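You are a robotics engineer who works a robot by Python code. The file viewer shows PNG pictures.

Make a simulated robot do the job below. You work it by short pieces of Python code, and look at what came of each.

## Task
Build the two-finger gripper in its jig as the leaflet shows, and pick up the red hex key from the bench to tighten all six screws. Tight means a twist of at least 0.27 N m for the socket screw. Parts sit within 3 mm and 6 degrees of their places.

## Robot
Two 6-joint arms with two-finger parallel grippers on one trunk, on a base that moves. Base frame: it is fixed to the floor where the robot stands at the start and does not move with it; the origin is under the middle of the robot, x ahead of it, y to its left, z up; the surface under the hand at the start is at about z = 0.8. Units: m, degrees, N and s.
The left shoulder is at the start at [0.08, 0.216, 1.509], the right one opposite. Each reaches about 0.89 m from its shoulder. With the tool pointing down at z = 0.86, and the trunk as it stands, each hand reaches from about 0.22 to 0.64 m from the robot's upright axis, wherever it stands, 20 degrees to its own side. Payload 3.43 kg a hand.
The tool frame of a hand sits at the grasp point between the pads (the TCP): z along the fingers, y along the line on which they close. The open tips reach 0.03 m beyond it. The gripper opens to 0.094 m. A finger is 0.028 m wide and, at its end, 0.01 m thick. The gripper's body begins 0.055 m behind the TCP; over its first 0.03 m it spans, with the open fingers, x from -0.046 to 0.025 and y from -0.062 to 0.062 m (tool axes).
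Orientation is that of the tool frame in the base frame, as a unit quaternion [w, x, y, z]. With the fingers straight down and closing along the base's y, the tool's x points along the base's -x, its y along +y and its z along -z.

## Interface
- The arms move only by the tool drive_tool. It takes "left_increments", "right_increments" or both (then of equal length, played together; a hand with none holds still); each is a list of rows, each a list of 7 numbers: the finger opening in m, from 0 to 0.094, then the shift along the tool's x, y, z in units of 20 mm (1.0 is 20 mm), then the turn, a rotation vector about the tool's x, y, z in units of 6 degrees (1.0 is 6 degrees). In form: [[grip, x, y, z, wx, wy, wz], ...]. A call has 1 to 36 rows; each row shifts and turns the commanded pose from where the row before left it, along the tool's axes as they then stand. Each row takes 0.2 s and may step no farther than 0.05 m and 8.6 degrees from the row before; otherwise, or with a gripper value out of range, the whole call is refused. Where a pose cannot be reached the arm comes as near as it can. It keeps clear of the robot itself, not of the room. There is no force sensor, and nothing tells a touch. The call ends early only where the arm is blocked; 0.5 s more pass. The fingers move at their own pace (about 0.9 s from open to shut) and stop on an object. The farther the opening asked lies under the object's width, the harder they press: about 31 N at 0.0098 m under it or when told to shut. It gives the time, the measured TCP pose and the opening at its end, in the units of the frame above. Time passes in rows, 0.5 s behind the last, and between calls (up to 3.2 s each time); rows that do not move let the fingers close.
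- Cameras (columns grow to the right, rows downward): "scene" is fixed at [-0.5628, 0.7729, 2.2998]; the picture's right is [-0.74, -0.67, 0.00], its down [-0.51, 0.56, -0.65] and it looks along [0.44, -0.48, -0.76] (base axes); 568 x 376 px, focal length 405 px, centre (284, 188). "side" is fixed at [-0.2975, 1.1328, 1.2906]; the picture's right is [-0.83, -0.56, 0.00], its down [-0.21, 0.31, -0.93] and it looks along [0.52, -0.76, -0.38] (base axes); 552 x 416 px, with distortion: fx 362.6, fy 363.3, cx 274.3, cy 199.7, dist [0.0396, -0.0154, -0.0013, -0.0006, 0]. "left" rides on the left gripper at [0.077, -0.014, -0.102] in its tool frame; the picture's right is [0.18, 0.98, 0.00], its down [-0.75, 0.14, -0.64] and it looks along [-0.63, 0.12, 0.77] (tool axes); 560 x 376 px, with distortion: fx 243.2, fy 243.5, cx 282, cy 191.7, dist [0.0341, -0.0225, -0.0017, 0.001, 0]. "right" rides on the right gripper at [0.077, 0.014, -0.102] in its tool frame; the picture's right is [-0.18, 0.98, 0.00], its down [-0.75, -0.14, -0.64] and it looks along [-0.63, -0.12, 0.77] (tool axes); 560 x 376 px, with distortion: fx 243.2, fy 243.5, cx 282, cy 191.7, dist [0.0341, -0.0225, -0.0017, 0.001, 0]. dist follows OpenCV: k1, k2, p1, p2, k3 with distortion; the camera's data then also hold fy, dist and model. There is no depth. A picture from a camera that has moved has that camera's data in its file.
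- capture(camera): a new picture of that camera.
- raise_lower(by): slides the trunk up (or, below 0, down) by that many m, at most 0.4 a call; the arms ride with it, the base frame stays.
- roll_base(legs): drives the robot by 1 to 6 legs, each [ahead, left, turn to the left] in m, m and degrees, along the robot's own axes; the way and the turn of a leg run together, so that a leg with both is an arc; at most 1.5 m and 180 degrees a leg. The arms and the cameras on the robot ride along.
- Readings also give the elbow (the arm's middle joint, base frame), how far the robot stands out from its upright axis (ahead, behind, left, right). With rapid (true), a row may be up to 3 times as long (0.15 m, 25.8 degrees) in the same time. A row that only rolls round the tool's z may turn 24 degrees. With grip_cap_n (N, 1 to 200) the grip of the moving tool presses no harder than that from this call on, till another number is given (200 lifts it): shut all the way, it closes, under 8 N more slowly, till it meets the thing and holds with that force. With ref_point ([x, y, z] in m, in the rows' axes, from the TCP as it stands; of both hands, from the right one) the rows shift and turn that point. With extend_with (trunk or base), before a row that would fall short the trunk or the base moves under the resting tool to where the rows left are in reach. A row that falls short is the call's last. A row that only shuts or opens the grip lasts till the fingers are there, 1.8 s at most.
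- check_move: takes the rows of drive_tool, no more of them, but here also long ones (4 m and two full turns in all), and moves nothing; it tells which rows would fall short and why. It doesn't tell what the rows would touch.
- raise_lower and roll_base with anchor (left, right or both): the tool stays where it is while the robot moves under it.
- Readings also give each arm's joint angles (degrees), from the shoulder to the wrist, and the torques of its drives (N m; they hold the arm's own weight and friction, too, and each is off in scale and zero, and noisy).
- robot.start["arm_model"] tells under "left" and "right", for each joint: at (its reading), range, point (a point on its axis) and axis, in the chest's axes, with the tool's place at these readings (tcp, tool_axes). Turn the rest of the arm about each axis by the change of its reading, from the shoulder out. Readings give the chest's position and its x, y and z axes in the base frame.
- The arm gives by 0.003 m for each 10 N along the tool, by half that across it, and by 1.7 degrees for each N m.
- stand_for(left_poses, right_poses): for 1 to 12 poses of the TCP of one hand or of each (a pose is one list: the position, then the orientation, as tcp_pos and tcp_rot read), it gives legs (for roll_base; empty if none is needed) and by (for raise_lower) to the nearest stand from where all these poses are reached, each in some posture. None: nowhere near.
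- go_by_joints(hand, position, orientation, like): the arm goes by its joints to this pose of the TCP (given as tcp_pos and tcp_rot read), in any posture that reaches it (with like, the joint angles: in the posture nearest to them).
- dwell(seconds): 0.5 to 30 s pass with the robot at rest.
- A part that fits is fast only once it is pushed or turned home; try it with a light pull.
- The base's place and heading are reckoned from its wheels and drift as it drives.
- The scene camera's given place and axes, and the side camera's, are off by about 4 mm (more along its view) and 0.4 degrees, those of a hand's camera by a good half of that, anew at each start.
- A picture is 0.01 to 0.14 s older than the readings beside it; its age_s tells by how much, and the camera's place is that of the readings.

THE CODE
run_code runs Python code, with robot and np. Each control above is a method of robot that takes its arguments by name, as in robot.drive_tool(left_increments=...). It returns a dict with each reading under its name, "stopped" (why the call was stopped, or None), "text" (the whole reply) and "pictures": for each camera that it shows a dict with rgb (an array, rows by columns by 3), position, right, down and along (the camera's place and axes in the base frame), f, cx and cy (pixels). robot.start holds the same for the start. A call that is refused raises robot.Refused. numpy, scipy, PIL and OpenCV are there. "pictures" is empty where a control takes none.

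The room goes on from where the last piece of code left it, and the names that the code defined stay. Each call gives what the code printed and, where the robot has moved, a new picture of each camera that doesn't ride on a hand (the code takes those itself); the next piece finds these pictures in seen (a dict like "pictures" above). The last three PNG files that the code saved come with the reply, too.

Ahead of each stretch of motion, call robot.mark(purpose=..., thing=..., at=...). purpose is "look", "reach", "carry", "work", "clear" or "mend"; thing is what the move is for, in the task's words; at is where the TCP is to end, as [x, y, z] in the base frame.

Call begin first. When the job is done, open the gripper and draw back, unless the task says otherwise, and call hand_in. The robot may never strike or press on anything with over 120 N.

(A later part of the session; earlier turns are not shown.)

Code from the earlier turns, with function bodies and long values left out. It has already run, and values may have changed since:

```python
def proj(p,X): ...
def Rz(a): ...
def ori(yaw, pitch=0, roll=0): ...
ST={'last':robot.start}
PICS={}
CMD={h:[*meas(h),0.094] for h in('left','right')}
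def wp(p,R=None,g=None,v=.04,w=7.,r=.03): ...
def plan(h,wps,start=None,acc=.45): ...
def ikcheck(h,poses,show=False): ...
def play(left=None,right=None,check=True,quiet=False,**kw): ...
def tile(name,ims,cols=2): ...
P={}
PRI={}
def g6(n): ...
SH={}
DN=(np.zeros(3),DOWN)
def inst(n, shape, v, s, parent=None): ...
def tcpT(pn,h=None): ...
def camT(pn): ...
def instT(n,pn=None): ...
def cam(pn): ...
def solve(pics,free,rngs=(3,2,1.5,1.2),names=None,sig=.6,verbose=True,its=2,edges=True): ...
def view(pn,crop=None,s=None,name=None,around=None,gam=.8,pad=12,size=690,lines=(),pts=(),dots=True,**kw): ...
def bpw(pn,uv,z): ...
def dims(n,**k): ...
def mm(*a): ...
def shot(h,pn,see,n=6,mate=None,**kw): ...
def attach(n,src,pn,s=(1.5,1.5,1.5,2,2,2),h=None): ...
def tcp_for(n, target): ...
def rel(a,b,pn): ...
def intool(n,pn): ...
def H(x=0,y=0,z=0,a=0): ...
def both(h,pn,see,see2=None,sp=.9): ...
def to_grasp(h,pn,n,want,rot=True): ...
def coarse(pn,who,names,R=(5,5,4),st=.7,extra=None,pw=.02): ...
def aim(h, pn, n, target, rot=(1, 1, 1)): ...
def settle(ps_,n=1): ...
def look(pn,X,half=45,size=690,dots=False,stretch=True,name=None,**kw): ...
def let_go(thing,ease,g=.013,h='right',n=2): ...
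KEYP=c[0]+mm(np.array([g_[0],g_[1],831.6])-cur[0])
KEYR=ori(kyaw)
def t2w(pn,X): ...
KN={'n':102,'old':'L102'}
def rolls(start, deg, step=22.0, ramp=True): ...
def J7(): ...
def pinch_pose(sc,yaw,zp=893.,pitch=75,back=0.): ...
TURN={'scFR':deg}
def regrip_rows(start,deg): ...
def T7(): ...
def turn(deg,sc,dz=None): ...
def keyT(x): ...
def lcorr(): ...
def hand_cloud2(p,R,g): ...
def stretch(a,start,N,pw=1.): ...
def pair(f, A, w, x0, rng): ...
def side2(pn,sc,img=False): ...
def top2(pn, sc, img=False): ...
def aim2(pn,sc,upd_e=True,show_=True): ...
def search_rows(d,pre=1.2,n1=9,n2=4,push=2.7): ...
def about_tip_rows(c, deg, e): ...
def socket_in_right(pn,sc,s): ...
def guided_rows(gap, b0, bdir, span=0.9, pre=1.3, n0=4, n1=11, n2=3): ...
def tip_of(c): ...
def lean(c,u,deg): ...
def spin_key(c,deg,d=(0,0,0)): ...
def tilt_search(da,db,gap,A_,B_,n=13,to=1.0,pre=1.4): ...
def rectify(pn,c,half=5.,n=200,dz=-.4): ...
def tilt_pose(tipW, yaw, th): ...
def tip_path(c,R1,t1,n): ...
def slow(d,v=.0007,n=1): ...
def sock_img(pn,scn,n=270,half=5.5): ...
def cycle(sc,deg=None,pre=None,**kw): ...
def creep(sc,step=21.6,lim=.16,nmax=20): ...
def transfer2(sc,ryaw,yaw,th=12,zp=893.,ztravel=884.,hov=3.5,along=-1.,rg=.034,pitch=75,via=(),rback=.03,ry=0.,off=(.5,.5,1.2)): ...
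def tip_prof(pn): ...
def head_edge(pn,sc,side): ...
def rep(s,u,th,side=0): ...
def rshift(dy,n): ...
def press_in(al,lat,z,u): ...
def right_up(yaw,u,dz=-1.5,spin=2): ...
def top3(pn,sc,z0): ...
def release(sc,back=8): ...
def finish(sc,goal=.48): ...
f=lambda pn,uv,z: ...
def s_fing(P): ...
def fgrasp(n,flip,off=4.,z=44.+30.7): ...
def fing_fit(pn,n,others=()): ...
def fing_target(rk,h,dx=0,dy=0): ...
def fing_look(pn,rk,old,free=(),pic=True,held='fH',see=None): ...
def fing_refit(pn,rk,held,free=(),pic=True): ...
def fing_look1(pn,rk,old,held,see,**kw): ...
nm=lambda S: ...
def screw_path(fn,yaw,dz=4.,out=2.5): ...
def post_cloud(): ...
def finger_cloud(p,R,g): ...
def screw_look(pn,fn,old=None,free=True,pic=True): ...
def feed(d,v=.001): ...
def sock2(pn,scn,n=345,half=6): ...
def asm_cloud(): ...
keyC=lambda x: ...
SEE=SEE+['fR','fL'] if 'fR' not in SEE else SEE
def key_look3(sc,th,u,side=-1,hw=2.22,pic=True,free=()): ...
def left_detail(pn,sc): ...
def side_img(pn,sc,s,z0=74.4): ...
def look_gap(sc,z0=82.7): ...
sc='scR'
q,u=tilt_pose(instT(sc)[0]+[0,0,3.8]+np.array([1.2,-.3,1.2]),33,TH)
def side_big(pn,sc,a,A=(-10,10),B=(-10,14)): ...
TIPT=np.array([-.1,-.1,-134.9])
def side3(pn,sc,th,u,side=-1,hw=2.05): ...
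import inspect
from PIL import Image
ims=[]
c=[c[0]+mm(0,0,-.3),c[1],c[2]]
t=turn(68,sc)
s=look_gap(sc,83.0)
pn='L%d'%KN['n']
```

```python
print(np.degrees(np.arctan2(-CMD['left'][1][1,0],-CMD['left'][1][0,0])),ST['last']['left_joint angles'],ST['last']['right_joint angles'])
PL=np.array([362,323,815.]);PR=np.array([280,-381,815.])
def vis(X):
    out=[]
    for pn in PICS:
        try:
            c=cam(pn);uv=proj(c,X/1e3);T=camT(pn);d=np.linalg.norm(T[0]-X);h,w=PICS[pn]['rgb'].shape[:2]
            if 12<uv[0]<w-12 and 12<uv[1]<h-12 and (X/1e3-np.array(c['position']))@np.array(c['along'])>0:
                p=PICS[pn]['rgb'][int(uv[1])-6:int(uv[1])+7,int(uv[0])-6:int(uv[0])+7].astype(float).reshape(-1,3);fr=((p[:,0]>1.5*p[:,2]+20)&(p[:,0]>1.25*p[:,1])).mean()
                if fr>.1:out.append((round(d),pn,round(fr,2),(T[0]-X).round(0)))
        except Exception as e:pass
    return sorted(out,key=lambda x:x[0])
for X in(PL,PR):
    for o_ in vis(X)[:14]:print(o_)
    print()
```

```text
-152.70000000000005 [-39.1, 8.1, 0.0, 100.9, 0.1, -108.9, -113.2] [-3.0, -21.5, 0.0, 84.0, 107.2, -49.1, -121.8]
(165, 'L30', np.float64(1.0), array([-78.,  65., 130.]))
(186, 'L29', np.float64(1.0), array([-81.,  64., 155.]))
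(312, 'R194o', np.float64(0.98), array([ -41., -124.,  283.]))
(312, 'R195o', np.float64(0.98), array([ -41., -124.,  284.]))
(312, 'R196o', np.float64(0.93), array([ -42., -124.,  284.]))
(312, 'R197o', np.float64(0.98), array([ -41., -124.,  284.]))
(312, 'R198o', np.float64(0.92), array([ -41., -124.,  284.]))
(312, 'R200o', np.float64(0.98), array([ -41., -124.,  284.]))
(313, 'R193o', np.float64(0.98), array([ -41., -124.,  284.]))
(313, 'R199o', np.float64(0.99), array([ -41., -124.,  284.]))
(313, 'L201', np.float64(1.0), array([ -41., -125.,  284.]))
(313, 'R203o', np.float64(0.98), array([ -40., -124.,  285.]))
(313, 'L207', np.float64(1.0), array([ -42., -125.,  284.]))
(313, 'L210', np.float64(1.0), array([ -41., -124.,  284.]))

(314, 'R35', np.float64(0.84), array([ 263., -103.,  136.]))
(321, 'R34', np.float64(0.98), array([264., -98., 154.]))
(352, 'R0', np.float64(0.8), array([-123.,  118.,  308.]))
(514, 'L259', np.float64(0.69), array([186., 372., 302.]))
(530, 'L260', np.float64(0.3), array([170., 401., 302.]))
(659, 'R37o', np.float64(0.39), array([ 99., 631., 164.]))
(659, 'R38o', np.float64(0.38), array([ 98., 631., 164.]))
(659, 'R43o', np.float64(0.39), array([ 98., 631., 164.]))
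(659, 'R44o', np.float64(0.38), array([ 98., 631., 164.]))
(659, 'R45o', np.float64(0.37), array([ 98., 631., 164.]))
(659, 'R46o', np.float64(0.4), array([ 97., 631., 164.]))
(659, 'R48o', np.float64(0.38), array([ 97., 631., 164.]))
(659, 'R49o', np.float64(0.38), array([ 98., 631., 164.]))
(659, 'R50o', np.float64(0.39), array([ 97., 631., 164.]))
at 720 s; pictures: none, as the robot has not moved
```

```python
tile('a.png',[look('L30',PL,half=40,size=460,stretch=False),look('L29',PL,half=40,size=460,stretch=False),look('L201',PL,half=24,size=460,stretch=False),look('R35',PR,half=24,size=460,stretch=False),look('R34',PR,half=24,size=460,stretch=False),look('R0',PR,half=24,size=460,stretch=False)],cols=3)
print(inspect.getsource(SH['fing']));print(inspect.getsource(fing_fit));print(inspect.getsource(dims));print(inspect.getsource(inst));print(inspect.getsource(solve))
```

```text
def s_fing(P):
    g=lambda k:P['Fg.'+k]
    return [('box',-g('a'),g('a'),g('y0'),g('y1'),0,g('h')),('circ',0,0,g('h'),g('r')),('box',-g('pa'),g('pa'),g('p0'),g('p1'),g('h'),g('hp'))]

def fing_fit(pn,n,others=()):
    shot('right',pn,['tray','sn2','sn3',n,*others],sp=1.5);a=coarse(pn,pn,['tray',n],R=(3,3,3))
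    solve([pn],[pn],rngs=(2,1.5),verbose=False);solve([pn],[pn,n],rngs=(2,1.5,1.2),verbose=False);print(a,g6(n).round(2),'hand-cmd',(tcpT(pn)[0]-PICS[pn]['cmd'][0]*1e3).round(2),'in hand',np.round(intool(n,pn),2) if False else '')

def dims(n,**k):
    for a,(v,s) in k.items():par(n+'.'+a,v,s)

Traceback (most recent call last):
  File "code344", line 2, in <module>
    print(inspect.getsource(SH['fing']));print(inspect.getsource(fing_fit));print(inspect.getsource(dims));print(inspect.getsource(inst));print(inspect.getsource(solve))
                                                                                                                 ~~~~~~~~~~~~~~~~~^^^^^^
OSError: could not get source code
at 720 s; pictures: a.png
```

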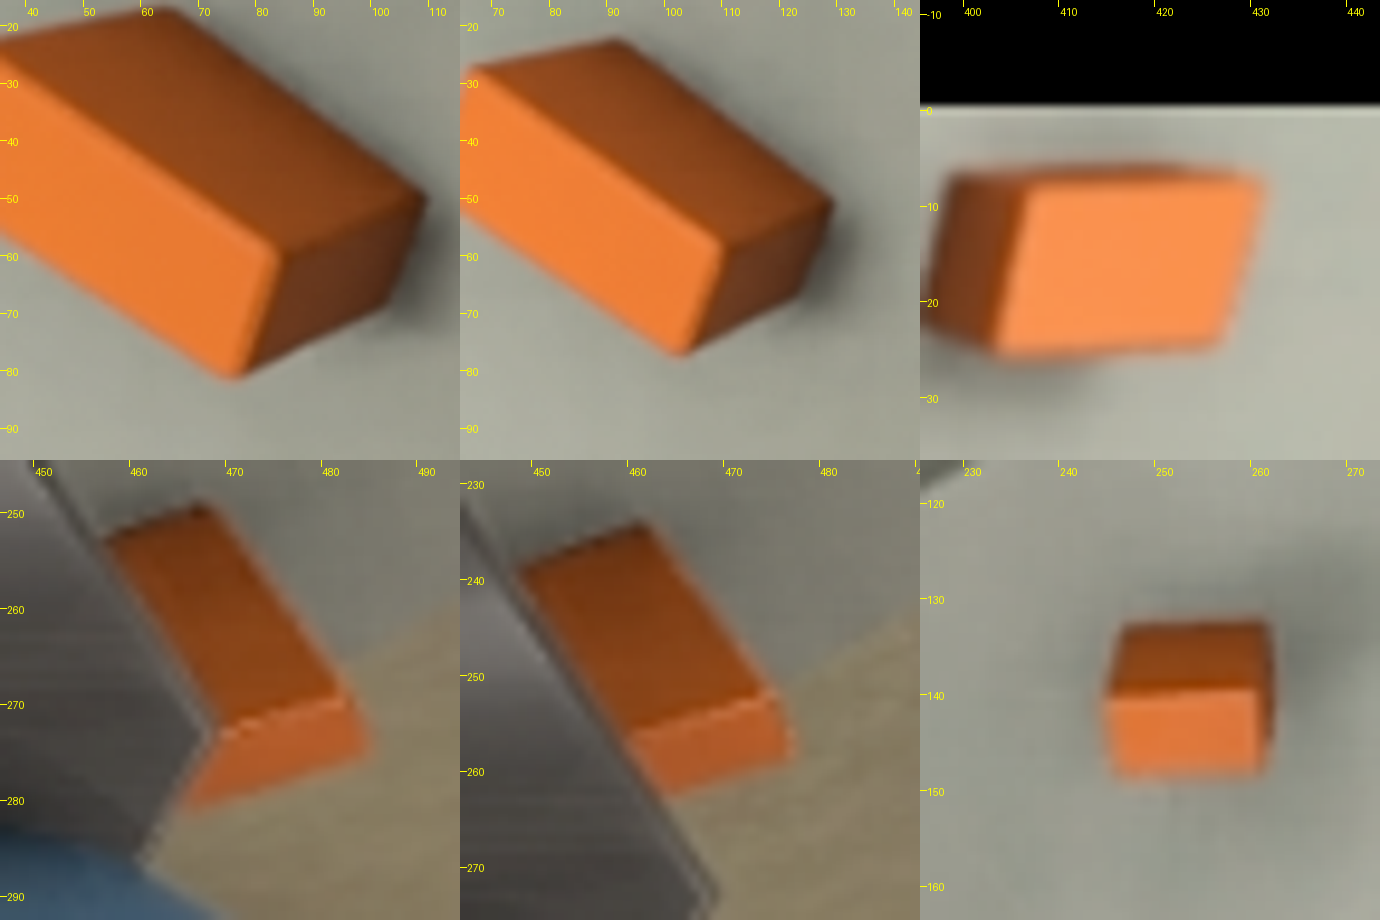

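```python
for uv in[(91,22),(129.5,50),(124,68)]:print(bpw('L29',uv,800))
for z in(822,826,830):print(z,[bpw('L29',uv,z).round(1) for uv in[(66.5,27),(110,58),(103,77.5)]])
print([bpw('R0',uv,800).round(1) for uv in[(246.5,132.3),(262,132)]])
for z in(822,826,830):print(z,[bpw('R0',uv,z).round(1) for uv in[(244.5,140.3),(260.7,139.3),(261.5,148),(245.5,148.7)]])
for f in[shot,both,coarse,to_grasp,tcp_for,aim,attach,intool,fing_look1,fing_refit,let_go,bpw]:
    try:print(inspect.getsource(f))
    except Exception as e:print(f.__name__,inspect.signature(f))
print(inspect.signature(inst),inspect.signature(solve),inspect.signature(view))
```

```text
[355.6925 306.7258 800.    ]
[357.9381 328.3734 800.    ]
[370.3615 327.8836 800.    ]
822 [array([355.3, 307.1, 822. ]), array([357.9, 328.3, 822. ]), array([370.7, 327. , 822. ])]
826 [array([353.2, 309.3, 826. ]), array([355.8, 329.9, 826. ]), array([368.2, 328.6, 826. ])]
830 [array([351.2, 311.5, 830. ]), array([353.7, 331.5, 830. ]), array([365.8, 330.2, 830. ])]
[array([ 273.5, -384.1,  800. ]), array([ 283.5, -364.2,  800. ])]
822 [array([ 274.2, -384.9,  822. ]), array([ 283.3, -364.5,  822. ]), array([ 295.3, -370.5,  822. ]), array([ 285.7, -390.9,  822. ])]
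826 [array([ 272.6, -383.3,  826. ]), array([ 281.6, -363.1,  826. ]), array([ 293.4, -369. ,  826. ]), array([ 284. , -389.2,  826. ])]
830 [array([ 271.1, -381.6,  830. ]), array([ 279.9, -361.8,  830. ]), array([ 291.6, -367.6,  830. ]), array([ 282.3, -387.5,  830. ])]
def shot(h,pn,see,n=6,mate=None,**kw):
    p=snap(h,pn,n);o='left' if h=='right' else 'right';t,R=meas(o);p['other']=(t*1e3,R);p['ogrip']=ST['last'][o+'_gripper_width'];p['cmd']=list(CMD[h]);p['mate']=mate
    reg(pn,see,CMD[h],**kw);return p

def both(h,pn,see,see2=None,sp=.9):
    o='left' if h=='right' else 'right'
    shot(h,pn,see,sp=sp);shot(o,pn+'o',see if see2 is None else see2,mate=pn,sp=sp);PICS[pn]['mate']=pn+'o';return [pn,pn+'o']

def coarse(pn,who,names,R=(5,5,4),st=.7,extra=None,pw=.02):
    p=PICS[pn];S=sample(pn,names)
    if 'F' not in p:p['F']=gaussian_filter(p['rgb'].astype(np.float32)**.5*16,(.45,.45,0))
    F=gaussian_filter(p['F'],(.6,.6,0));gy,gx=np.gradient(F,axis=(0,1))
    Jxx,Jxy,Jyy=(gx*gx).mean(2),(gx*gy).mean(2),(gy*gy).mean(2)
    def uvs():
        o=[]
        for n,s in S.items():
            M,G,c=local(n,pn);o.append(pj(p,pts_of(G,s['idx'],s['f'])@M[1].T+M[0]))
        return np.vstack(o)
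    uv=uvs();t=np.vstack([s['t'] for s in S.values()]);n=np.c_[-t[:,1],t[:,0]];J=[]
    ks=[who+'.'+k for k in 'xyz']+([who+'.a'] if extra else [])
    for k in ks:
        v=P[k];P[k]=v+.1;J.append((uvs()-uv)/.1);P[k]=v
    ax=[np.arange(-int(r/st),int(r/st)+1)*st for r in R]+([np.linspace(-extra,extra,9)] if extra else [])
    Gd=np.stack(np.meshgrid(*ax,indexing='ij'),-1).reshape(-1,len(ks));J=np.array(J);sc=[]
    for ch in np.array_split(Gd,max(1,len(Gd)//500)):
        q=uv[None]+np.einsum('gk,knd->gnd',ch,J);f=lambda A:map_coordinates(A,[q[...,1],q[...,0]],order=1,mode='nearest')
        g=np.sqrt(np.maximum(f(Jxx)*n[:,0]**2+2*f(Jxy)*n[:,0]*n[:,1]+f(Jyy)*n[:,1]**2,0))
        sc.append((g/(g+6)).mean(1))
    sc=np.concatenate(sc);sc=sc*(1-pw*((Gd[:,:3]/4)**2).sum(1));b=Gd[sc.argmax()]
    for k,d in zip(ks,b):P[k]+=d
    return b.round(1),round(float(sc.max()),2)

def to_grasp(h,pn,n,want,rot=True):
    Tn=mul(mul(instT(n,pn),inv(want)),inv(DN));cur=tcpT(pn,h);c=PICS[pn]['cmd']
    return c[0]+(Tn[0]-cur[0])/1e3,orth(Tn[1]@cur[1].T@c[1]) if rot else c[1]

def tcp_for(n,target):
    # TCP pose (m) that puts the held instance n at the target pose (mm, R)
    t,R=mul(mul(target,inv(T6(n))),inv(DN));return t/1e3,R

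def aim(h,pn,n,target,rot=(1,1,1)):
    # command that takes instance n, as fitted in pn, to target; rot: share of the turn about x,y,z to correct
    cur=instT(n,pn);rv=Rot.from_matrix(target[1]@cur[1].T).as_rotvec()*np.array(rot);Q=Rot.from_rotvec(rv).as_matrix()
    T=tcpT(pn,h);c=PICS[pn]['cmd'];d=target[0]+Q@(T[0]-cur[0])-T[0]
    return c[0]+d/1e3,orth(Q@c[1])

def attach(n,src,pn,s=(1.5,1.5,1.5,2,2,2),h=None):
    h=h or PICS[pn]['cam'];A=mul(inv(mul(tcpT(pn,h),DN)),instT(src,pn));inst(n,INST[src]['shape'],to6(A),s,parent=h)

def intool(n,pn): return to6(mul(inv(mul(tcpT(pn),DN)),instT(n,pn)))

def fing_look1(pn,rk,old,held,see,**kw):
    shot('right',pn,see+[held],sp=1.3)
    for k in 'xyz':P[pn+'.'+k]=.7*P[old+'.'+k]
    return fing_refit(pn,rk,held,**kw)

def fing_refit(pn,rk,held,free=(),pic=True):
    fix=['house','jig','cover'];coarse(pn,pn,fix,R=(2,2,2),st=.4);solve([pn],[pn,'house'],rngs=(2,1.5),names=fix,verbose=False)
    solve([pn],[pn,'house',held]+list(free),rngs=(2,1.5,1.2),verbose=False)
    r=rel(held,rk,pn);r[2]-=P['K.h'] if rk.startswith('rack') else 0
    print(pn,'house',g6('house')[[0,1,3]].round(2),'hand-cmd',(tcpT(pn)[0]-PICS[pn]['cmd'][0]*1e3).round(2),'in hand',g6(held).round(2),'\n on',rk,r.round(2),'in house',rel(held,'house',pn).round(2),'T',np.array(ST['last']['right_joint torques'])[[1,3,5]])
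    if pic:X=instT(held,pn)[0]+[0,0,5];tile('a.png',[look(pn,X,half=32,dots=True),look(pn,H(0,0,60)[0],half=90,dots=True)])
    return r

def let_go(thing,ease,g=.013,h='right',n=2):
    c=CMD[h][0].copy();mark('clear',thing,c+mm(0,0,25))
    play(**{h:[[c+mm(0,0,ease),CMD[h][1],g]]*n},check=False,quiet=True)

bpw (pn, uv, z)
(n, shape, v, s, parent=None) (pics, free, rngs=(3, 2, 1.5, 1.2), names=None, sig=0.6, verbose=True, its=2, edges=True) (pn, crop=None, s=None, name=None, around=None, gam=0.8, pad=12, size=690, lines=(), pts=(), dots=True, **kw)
at 720 s; pictures: none, as the robot has not moved
```

```python
dims('Pd',a=(10.85,1),b=(6.4,1),h=(22,2))
def s_pad(P):
    g=lambda k:P['Pd.'+k]
    return [('box',-g('a'),g('a'),-g('b'),g('b'),0,g('h'))]
SH['pad']=s_pad
inst('padL','pad',[363,317,800,83.6,0,0],[3,3,.05,5,.01,.01]);inst('padR','pad',[284.6,-377.7,800,65,0,0],[3,3,.05,5,.01,.01])
for p in['L29','L30','L201']:PICS[p]['see']=list(PICS[p]['see'])+['padL']
for p in['R0','R34']:PICS[p]['see']=list(PICS[p]['see'])+['padR']
solve(['L29','L30'],['padL','Pd'],rngs=(3,2,1.5,1.2),names=['padL'])
print(g6('padL'),[P['Pd.'+k] for k in 'abh'])
solve(['R0'],['padR'],rngs=(3,2,1.5,1.2),names=['padR'],verbose=False);print(g6('padR'))
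tile('a.png',[look('L30',instT('padL')[0]+[0,0,11],half=48,size=460,stretch=False,dots=True),look('L29',instT('padL')[0]+[0,0,11],half=44,size=460,stretch=False,dots=True),look('R0',instT('padR')[0]+[0,0,11],half=20,size=460,stretch=False,dots=True)],cols=3)
print([P['Fg.'+k] for k in['a','y0','y1','h','pa','p0','p1','hp']])
```

```text
{'L29:padL': (117, 0.72), 'L30:padL': (140, 0.68)}
Traceback (most recent call last):
  File "code346", line 9, in <module>
    solve(['L29','L30'],['padL','Pd'],rngs=(3,2,1.5,1.2),names=['padL'])
    ~~~~~^^^^^^^^^^^^^^^^^^^^^^^^^^^^^^^^^^^^^^^^^^^^^^^^^^^^^^^^^^^^^^^
TypeError: 'numpy.ndarray' object is not callable
at 720 s; pictures: none, as the robot has not moved
```

```python
import types
def names(co):
    s=set(co.co_names)
    for c in co.co_consts:
        if isinstance(c,types.CodeType):s|=names(c)
    return s
G_=globals()
print([(n,type(G_[n]).__name__) for n in names(solve.__code__) if n in G_])
```

```text
[('OBS', 'dict'), ('resid', 'function'), ('inv', 'function'), ('SD', 'dict'), ('P', 'dict'), ('deps', 'function'), ('AX', 'tuple'), ('PTO', 'dict'), ('items', 'dict'), ('PICS', 'dict'), ('PRI', 'dict'), ('solve', 'function'), ('Rec', 'type'), ('np', 'module'), ('EXTRA', 'list'), ('pr', 'ndarray'), ('T', 'tuple'), ('assoc', 'function')]
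at 720 s; pictures: none, as the robot has not moved
```

```python
solve(['L29','L30'],['padL','Pd'],rngs=(3,2,1.5,1.2),names=['padL'],verbose=False)
print(g6('padL'),[P['Pd.'+k] for k in 'abh'])
solve(['R0'],['padR'],rngs=(3,2,1.5,1.2),names=['padR'],verbose=False);print(g6('padR'))
tile('a.png',[look('L30',instT('padL')[0]+[0,0,11],half=48,size=460,stretch=False,dots=True),look('L29',instT('padL')[0]+[0,0,11],half=44,size=460,stretch=False,dots=True),look('R0',instT('padR')[0]+[0,0,11],half=20,size=460,stretch=False,dots=True)],cols=3)
print([P['Fg.'+k] for k in['a','y0','y1','h','pa','p0','p1','hp']])
print([k for k in PICS if 'leaf' in k.lower() or k.startswith('F')][:20])
```

```text
[363.1858 317.4023 799.9924  83.4126  -0.0003  -0.0001] [np.float64(10.682723551025921), np.float64(6.808065990168228), np.float64(21.37328079419066)]
[ 284.9583 -377.7077  800.0001   64.0219   -0.        0.    ]
[np.float64(11.849144134290054), np.float64(-14.549759007753035), np.float64(10.731696111141318), np.float64(13.82747692421679), np.float64(7.8365177130806325), np.float64(-14.064627390771024), np.float64(-8.275801739598917), np.float64(63.907085869328725)]
[]
at 720 s; pictures: a.png
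```

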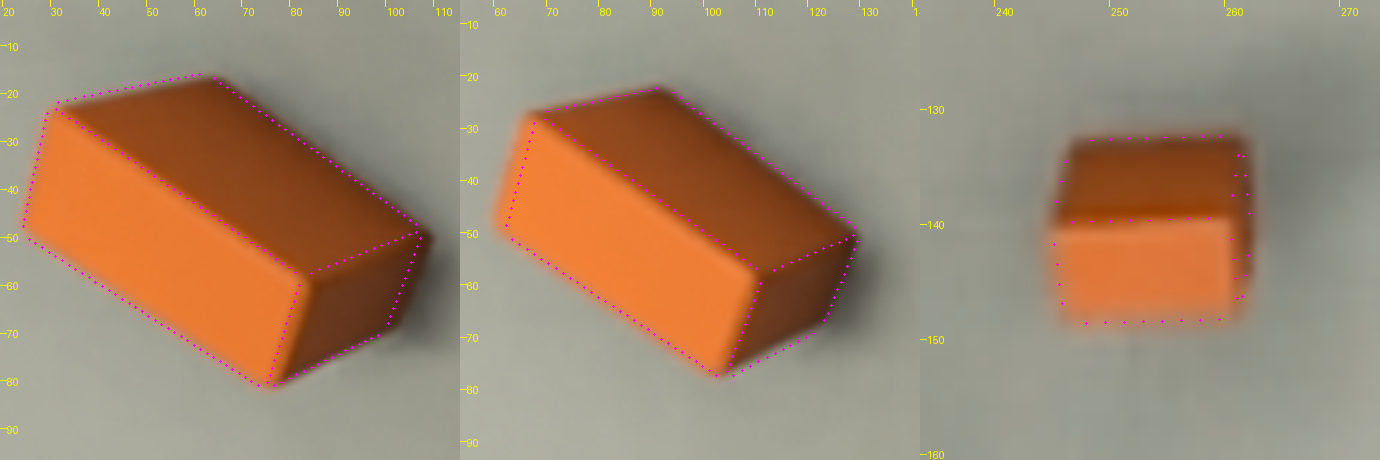

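```python
pn='L260';T_=tcpT(pn+'o');t=t2w(pn,TIPT);Xs=np.array([t[0],t[1],T_[0][2]+T_[1][2]@[4,0,23]]);q=T_[1].T@(Xs-T_[0]);print('shaft in right',q,'left cmd',CMD['left'][0]*1e3,tcpT(pn)[0],t)
c=CMD['left'];cr=CMD['right']
R9=c[1]@Rz(-9);up=c[0]+mm(0,-1.0,10)
Lp=[[c[0],R9,0]]*2+[[c[0]+mm(0,0,z),R9,0] for z in(2,5.5)]+[[up,R9,0]]
Lp+=rolls(Lp[-1],-(143.7-40),step=22)
print(len(Lp),np.degrees(np.arctan2(-Lp[-1][1][1,0],-Lp[-1][1][0,0])))
dq=np.array([0,0,q[2]-26.5])+cr[1].T@np.array([0,-1.,0])
Rp=[[cr[0],cr[1],.02]]*4+[[cr[0]+cr[1]@mm(dq*f),cr[1],.02] for f in(.25,.6,1)]
print(dq,ikcheck('left',Lp))
```

```text
shaft in right [ 4.073   0.0457 22.2862] left cmd [ 390.534   -28.1622 1016.9982] [ 391.7591  -28.0678 1016.7704] [391.8221 -28.0551 881.8703]
11 -40.00000000000005
[ 0.0801 -0.6426 -4.9758] 1.9151996980558906e-11
at 720 s; pictures: none, as the robot has not moved
```

```python
robot.mark(purpose='carry',thing='hex key, to the right hand',at=list(Lp[-1][0]))
play(left=Lp,right=Rp,quiet=True,grip_cap_n=200)
P['scR.z']=79.6;P['scR.y']=-32.6;P['scR.x']=-.2
KN['obs_same']=False;s=key_look3(sc,0,u,pic=False,free=['fR']);pn='L%d'%KN['n']
T_=tcpT(pn+'o');t=t2w(pn,TIPT);Xs=np.array([t[0],t[1],T_[0][2]+T_[1][2]@[4,0,26]]);print('shaft in right',T_[1].T@(Xs-T_[0]),g6('fR'),g6('fL'),g6('house'))
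tile('a.png',[view(pn,crop=(200,20,380,200),s=3.6,dots=False),view(pn+'o',crop=(180,0,400,220),s=3,dots=False)])
```

```text
L261 fit along 0.70 lat -1.91 z 4.19 (on a -2.01) | side {'dx': -3.35, 'xh': 0.45, 'wh': 9.68, 'ws': 5.14, 'top': 80.1, 'gap': 5.12} | tip-cmd [-0.89  0.45 -1.15] J7 -0.9 T [10.29  7.04  0.  ] w 0.0155 0.0198
shaft in right [ 4.1102  2.8575 24.7743] [ -0.5553 -32.4774  60.5444 177.2454  -0.1144   0.0175] [ 0.358  31.1186 60.4733 -0.8995 -0.0043  0.0719] [ 0.1924 -0.1632  0.0136 -0.1671  0.0031 -0.0034]
at 722 s; pictures: scene, side, a.png
```

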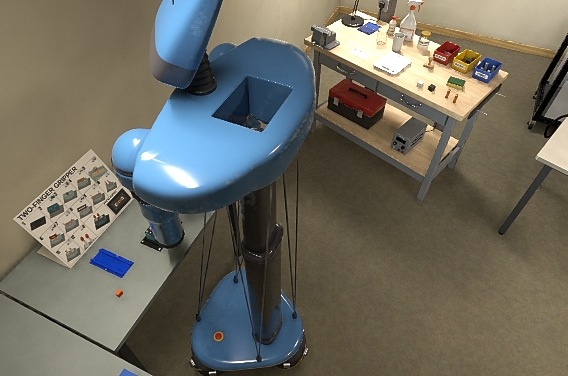

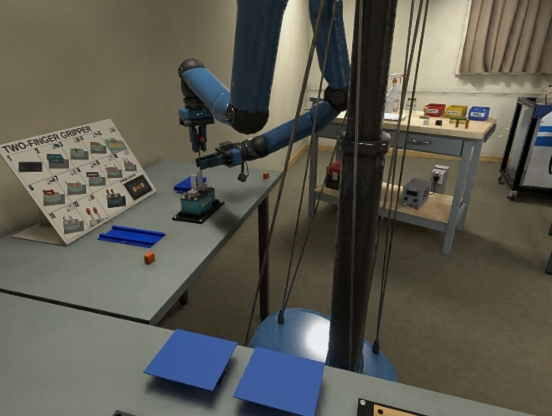

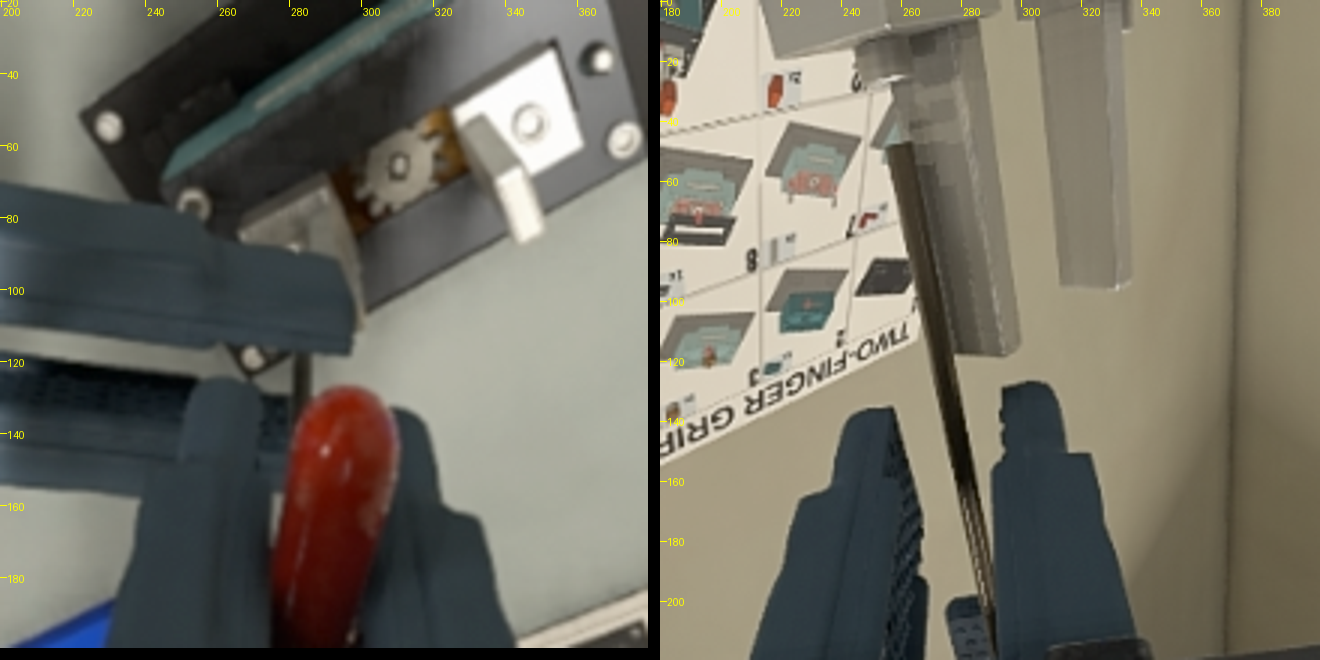

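```python
cr=CMD['right'];d=mm(0,2.3,-1.9)
robot.mark(purpose='reach',thing='hex key',at=list(cr[0]+cr[1]@d))
play(right=[[cr[0]+cr[1]@d*.6,cr[1],.012],[cr[0]+cr[1]@d,cr[1],.007],[cr[0]+cr[1]@d,cr[1],0],[cr[0]+cr[1]@d,cr[1],0]],quiet=True)
r=ST['last'];print(r['right_gripper_width'],r['left_gripper_width'],T7())
KN['obs_same']=False;s=key_look3(sc,0,u,pic=False);pn='L%d'%KN['n']
T_=tcpT(pn+'o');t=t2w(pn,TIPT);Xs=np.array([t[0],t[1],T_[0][2]+T_[1][2]@[0,0,26]]);print('shaft in right',T_[1].T@(Xs-T_[0]))
tile('a.png',[view(pn,crop=(240,70,340,170),s=6,dots=False),view(pn+'o',crop=(180,0,400,220),s=3,dots=False)])
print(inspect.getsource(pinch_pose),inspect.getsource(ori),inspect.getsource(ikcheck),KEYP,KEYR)
```

```text
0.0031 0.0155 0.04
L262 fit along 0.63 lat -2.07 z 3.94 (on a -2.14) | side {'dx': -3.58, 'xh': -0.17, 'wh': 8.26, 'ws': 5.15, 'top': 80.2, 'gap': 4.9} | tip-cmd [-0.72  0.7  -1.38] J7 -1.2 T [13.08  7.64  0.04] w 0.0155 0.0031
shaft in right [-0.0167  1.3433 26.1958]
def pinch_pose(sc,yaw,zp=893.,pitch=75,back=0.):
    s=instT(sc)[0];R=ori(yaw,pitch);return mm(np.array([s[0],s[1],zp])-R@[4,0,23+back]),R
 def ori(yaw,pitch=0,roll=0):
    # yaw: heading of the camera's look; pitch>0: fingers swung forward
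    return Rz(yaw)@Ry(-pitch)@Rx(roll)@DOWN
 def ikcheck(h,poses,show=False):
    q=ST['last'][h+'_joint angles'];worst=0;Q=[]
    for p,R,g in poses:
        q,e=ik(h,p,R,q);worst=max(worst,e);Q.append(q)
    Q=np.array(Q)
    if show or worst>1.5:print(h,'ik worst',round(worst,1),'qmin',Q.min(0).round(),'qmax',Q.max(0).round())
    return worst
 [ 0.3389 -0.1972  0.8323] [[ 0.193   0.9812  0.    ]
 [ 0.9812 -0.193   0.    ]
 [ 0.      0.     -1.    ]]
at 724 s; pictures: scene, side, a.png
```

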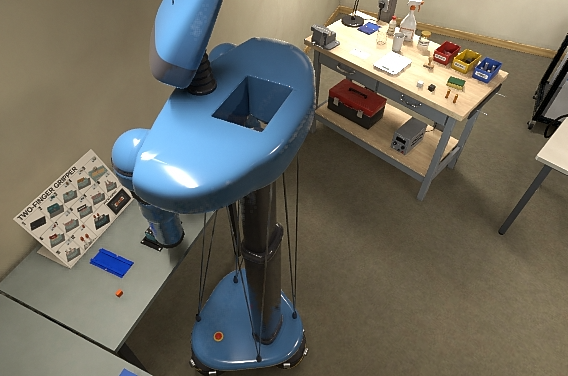

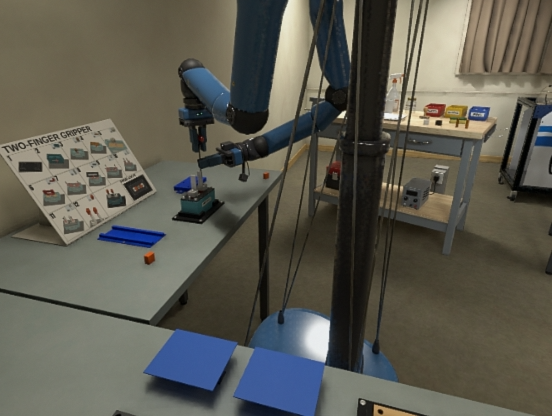

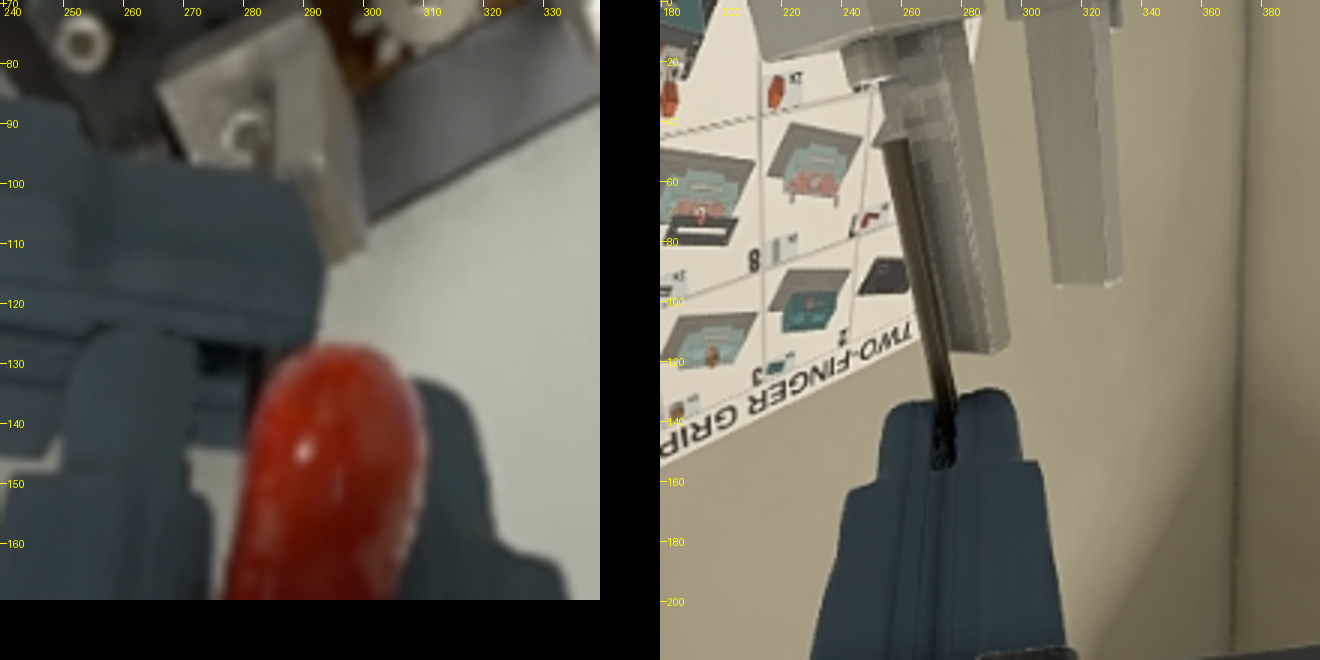

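```python
robot.mark(purpose='clear',thing='hex key',at=list(CMD['left'][0]))
play(left=[[CMD['left'][0],CMD['left'][1],.036]],quiet=True)
r=ST['last'];print(r['right_gripper_width'],r['left_gripper_width'])
both('left','L263',SEE,sp=1.3)
tile('a.png',[view('L263',crop=(180,70,420,310),s=2.7,dots=False),view('L263o',crop=(180,0,400,220),s=3,dots=False)])
c=CMD['left'];cr=CMD['right'];bd=np.array([np.cos(np.radians(140)),np.sin(np.radians(140)),0])
padT=instT('padL');YL=g6('padL')[3]-180;RL=ori(YL);xl=RL[:,0]
GL=mm(padT[0]*[1,1,0]-xl*5+[0,0,807+30.7]);print(GL,YL)
Lp=plan('left',[wp(c[0]+mm(bd*45+[0,0,3]),v=.014,r=.012),wp(mm(352,150,1015),R=ori(-68),v=.04,r=.05),wp(GL+mm(0,0,75),R=RL,v=.04,r=.025),wp(GL+mm(0,0,32),v=.02)])
RO=ori(30,84);PO=mm(np.array([405,-100,925])-RO@[0,0,26.2])
Rp=plan('right',[wp(cr[0]-mm(bd*28-[0,0,2]),v=.009,r=.01),wp((PO*.75+cr[0]*.25)*[1,1,0]+[0,0,cr[0][2]-.004],R=ori(35,84),v=.018,r=.02),wp(PO,R=RO,v=.014)])
print(len(Lp),len(Rp));ikcheck('left',Lp,True);ikcheck('right',Rp,True)
for i in range(0,12):
    a=Lp[min(i,len(Lp)-1)];b=Rp[min(i,len(Rp)-1)];k=b[0]*1e3+b[1]@[-86,0,17.2];kt=b[0]*1e3+b[1]@[60,0,32.5];print(i,(a[1].T@(k-a[0]*1e3)).round(1),kt.round(0))
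```

```text
0.0031 0.0354
[0.3626 0.3124 0.8377] -96.58739405913198
16 9
left ik worst 0.0 qmin [ -39.  -12.    0.   92.    0. -112. -115.] qmax [ 17.   7.   0. 119.   0. -84.  -2.]
right ik worst 0.0 qmin [  -1.  -25.    0.   79.  103.  -53. -139.] qmax [   4.  -20.    0.   85.  127.  -41. -119.]
0 [-12.7   1.2 -13.5] [395. -31. 894.]
1 [-34.5   1.2 -13.1] [401. -36. 895.]
2 [-56.3   0.6 -12.7] [407. -42. 895.]
3 [-77.3  -7.3 -12.4] [410. -50. 895.]
4 [-104.2  -28.   -13.1] [407. -62. 893.]
5 [-146.2  -48.3  -12.5] [404. -77. 889.]
6 [-192.   -54.4   -8.5] [403. -88. 881.]
7 [-238.9  -47.8   -6.2] [404. -96. 871.]
8 [-281.3  -32.6  -15.1] [ 405. -100.  865.]
9 [-315.3  -12.1  -35.4] [ 405. -100.  865.]
10 [-347.5   14.6  -56.1] [ 405. -100.  865.]
11 [-377.2   47.6  -76.8] [ 405. -100.  865.]
at 725 s; pictures: scene, side, a.png
```

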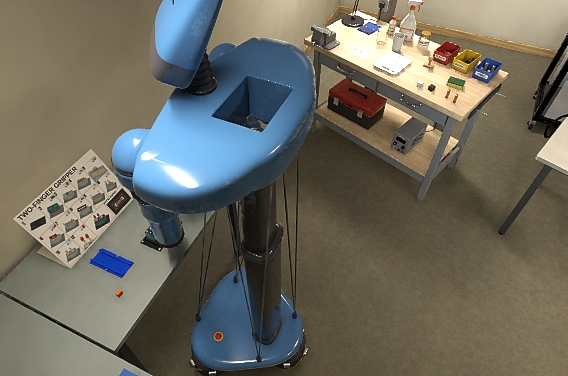

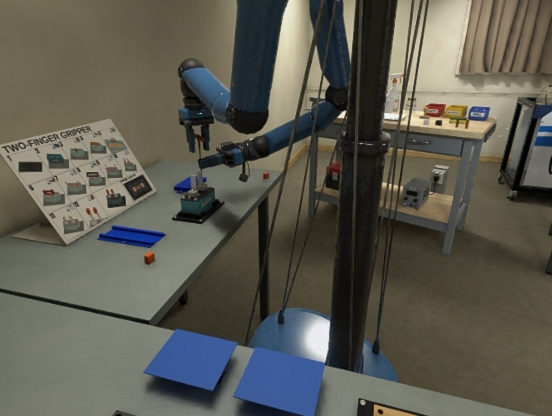

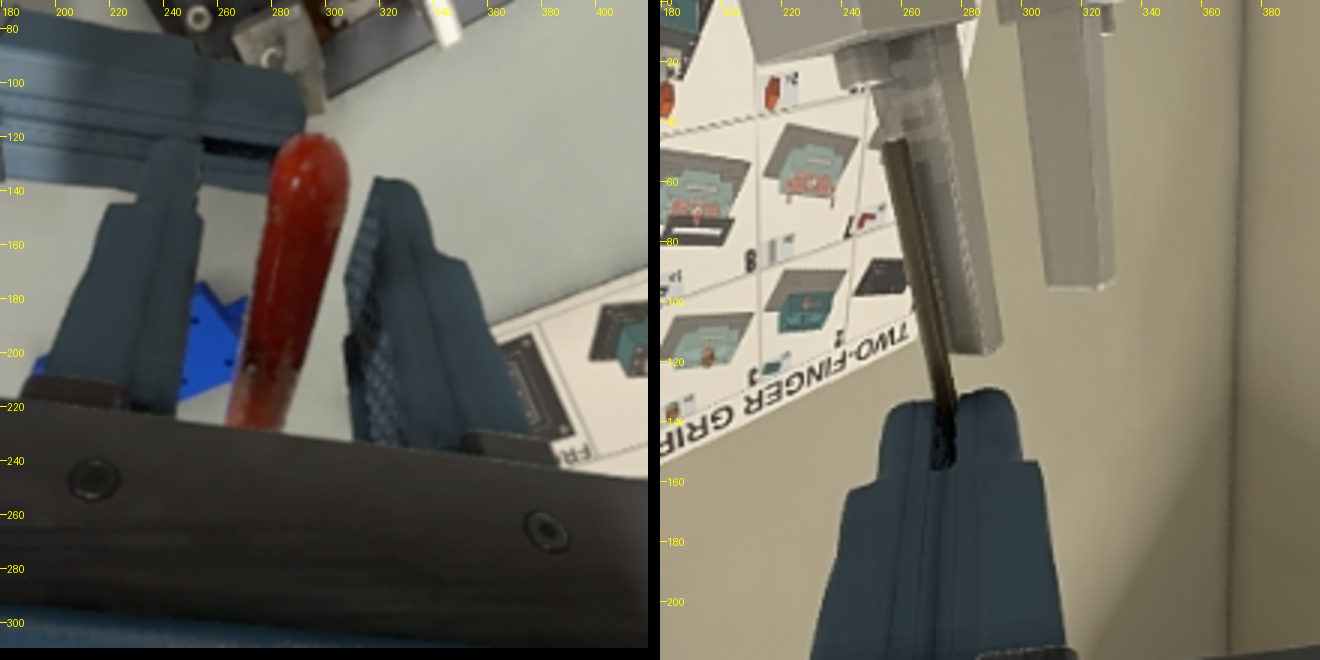

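```python
robot.mark(purpose='reach',thing='left orange pad',at=list(GL))
play(left=settle(Lp),right=Rp)
shot('left','L264',['padL'],sp=1.5);shot('right','R264',SEE,sp=1.5)
tile('a.png',[view('L264',crop=(180,20,400,240),s=3,dots=True),view('R264',crop=(180,0,560,300),s=1.8,dots=True)])
```

```text
left t 728.1 at [0.3605 0.3131 0.8698] err mm [-2.1  0.7  0.1] cam err [-2.5 -0.1 -0.7] rot [-0.12  0.07  0.67] grip 0.0354
right t 728.1 at [ 0.3841 -0.1152  0.926 ] err mm [ 1.6 -2.2 -1.7] cam err [ 0.3 -0.4 -0.5] rot [-0.02  0.09  0.14] grip 0.0031
at 728 s; pictures: scene, side, a.png
```

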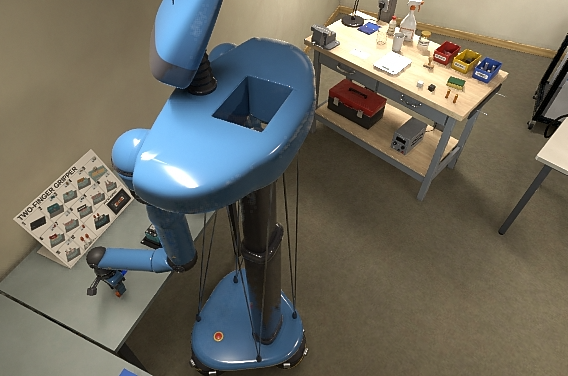

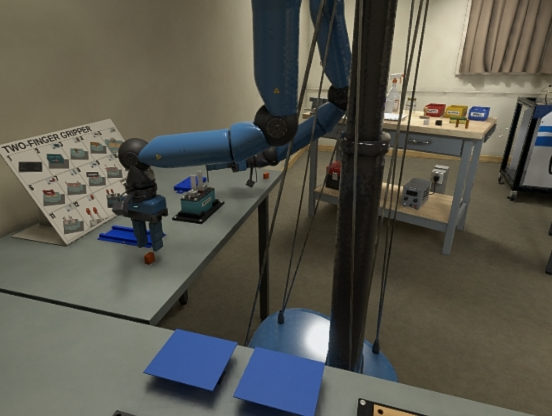

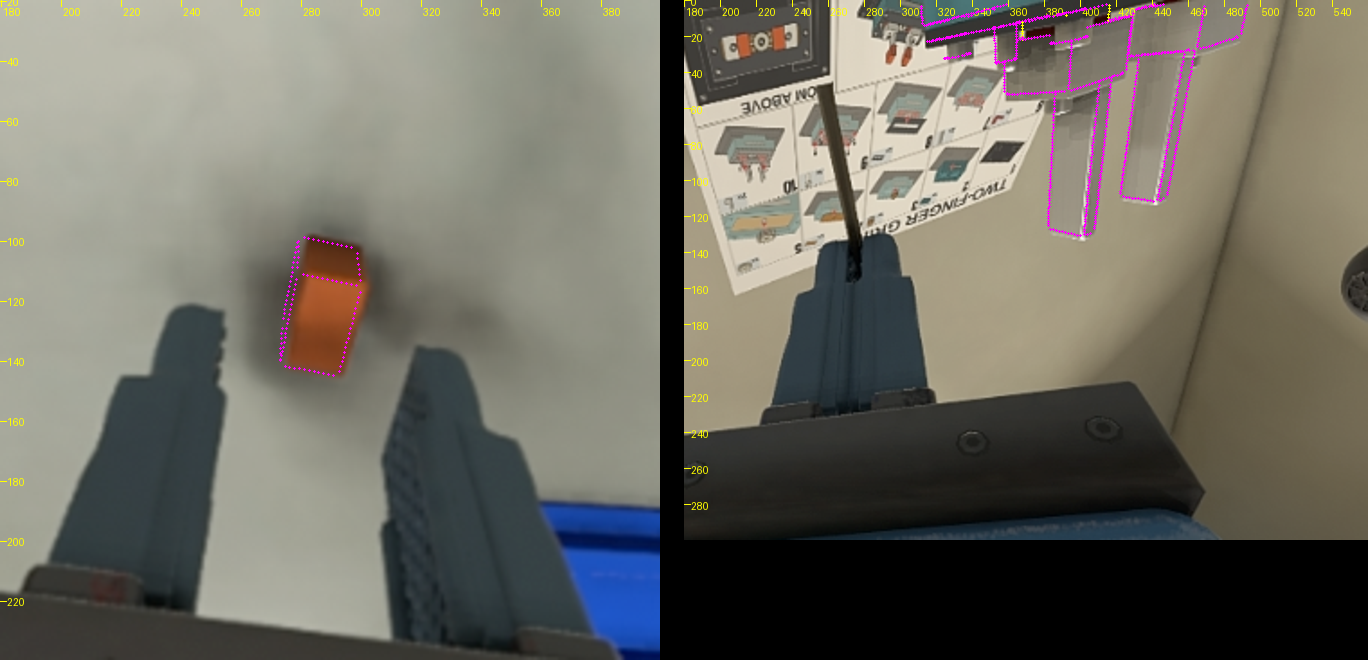

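```python
print(coarse('L264','L264',['padL'],R=(3,3,1)))
solve(['L264'],['L264'],rngs=(2,1.5),verbose=False)
solve(['L264','L29','L30'],['L264','L29','L30','padL','Pd'],rngs=(2,1.5,1.2),verbose=False,names=['padL'])
print(g6('padL'),[round(P['Pd.'+k],2) for k in 'abh'],intool('padL','L264'),tcpT('L264')[0],CMD['left'][0])
tile('a.png',[look('L264',instT('padL')[0]+[0,0,11],half=32,size=600,dots=True),view('R264',crop=(170,0,290,70),s=6.5,dots=False)])
print(DN)
```

```text
(array([-1.4, -0.7, -0.7]), 0.64)
[363.2213 317.9854 799.9992  83.0125  -0.0003  -0.0006] [np.float64(10.81), np.float64(6.57), np.float64(22.05)] [ -5.985    2.8052 -68.9959 178.9332  -0.1055  -0.0742] [359.9172 312.4365 869.0094] [0.3626 0.3124 0.8697]
(array([0., 0., 0.]), array([[-1.,  0.,  0.],
       [ 0.,  1.,  0.],
       [ 0.,  0., -1.]]))
at 728 s; pictures: a.png
```

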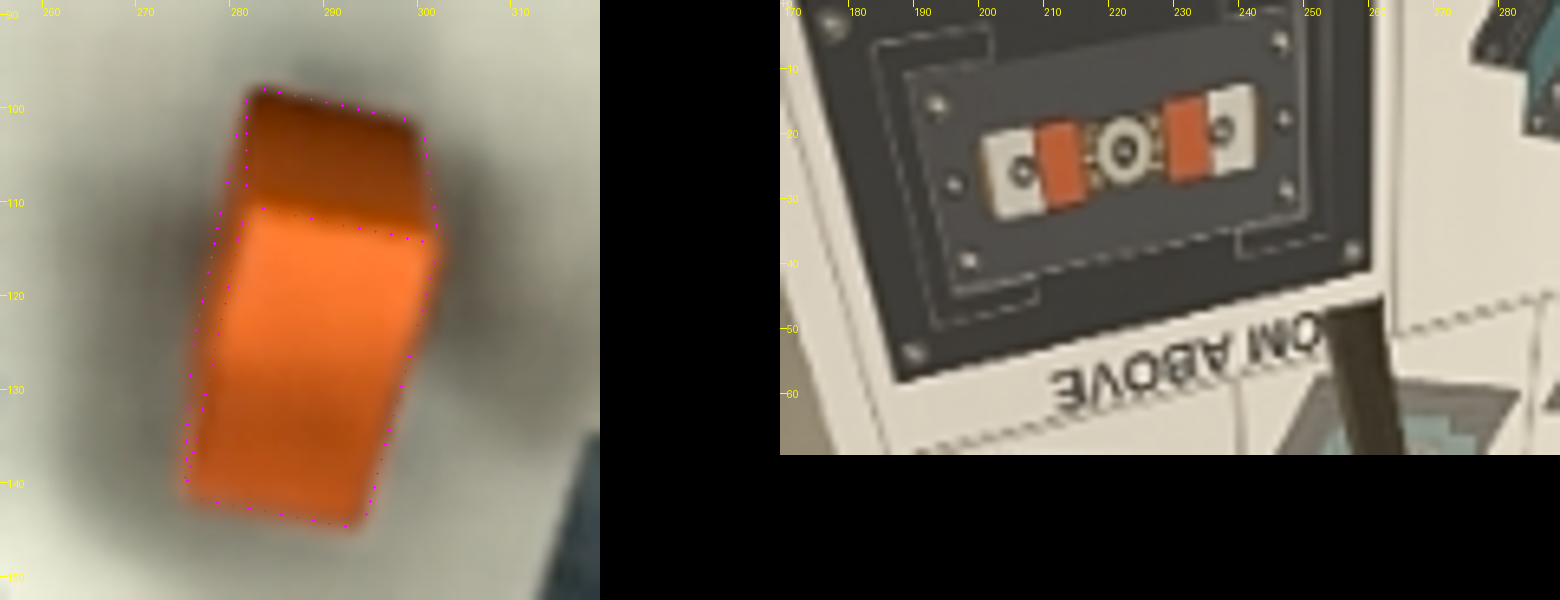

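```python
g=GL+mm(.9,.3,0);R_=ori(-97.4)
play(left=settle(plan('left',[wp(g+mm(0,0,12),R=R_,g=.028,v=.012),wp(g,g=.022,v=.006)])))
shot('left','L265',['padL'],sp=1.5);print(coarse('L265','L265',['padL'],R=(3,3,2)));solve(['L265'],['L265'],rngs=(2,1.5,1.2),verbose=False)
print(intool('padL','L265'))
tile('a.png',[look('L265',instT('padL')[0]+[0,0,11],half=55,size=600,dots=True)])
```

```text
left t 729.4 at [0.3619 0.3131 0.8373] err mm [-1.6  0.3 -0.4] cam err [-2.   0.2 -1. ] rot [-0.07  0.2   0.48] grip 0.0214
(array([-1.4,  0. , -0.7]), 0.6)
[ -5.3989   1.3623 -36.5935 179.8924  -0.0639  -0.1515]
at 729 s; pictures: scene, side, a.png
```

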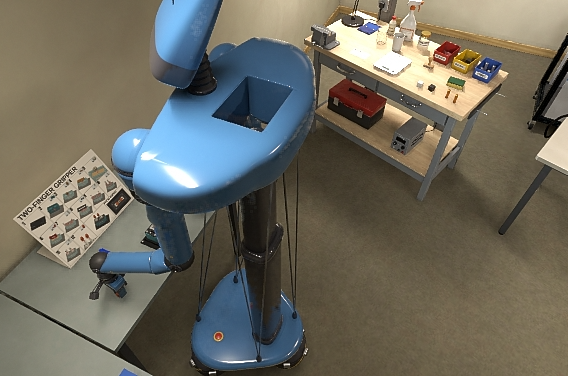

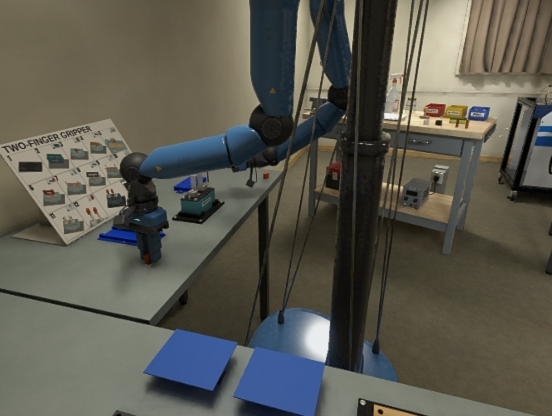

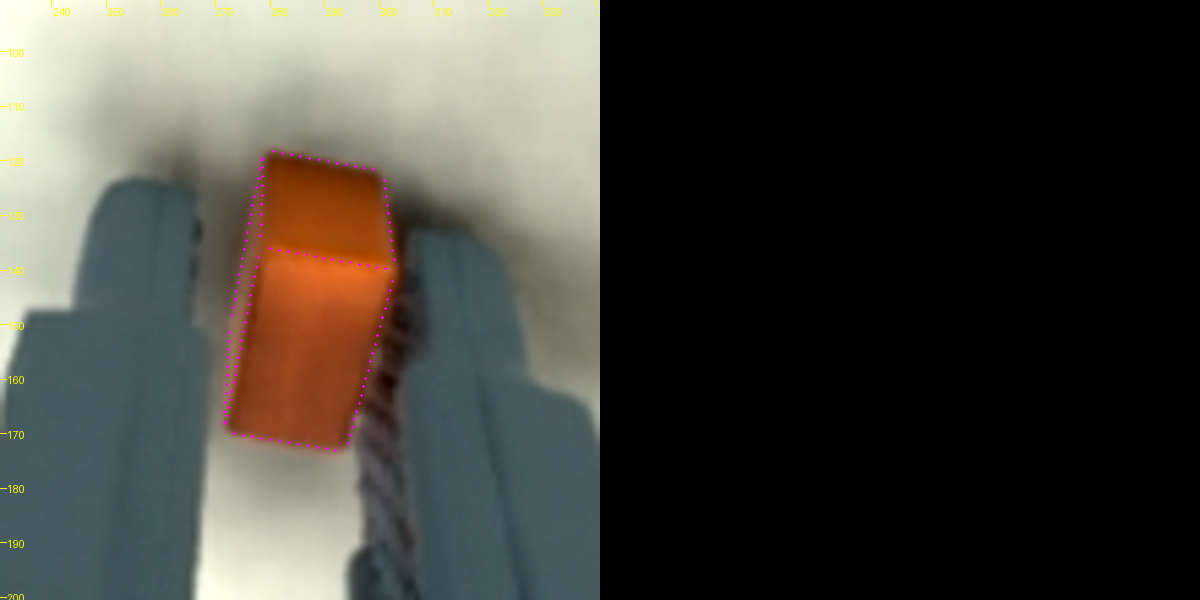

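```python
c=CMD['left'];p=c[0]+c[1]@mm(0,1.0,0)
play(left=[[p,c[1],.016],[p,c[1],0],[p,c[1],0]])
shot('left','L266',['padL'],sp=1.5)
for k in 'xyzabc':P['L266.'+k]=P['L265.'+k]
attach('padLh','padL','L265',s=(1,1,1,1,2,1),h='left');P['padLh.y']=0.;PRI['padLh.y']=(0.,.5);PICS['L266']['see']=['padLh']
solve(['L266'],['padLh'],rngs=(2,1.5,1.2),verbose=False);print(g6('padLh'))
tile('a.png',[look('L266',instT('padLh','L266')[0]+[0,0,11],half=45,size=600,dots=True)])
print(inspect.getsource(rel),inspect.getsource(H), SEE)
```

```text
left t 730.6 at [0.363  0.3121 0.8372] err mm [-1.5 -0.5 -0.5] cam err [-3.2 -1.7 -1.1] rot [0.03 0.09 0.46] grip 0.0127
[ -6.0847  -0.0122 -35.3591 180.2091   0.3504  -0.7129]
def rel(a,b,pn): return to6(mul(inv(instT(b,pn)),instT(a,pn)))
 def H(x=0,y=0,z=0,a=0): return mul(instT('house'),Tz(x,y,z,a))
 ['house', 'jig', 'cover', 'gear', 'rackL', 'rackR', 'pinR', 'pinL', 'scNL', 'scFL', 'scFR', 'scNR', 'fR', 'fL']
at 731 s; pictures: scene, side, a.png
```

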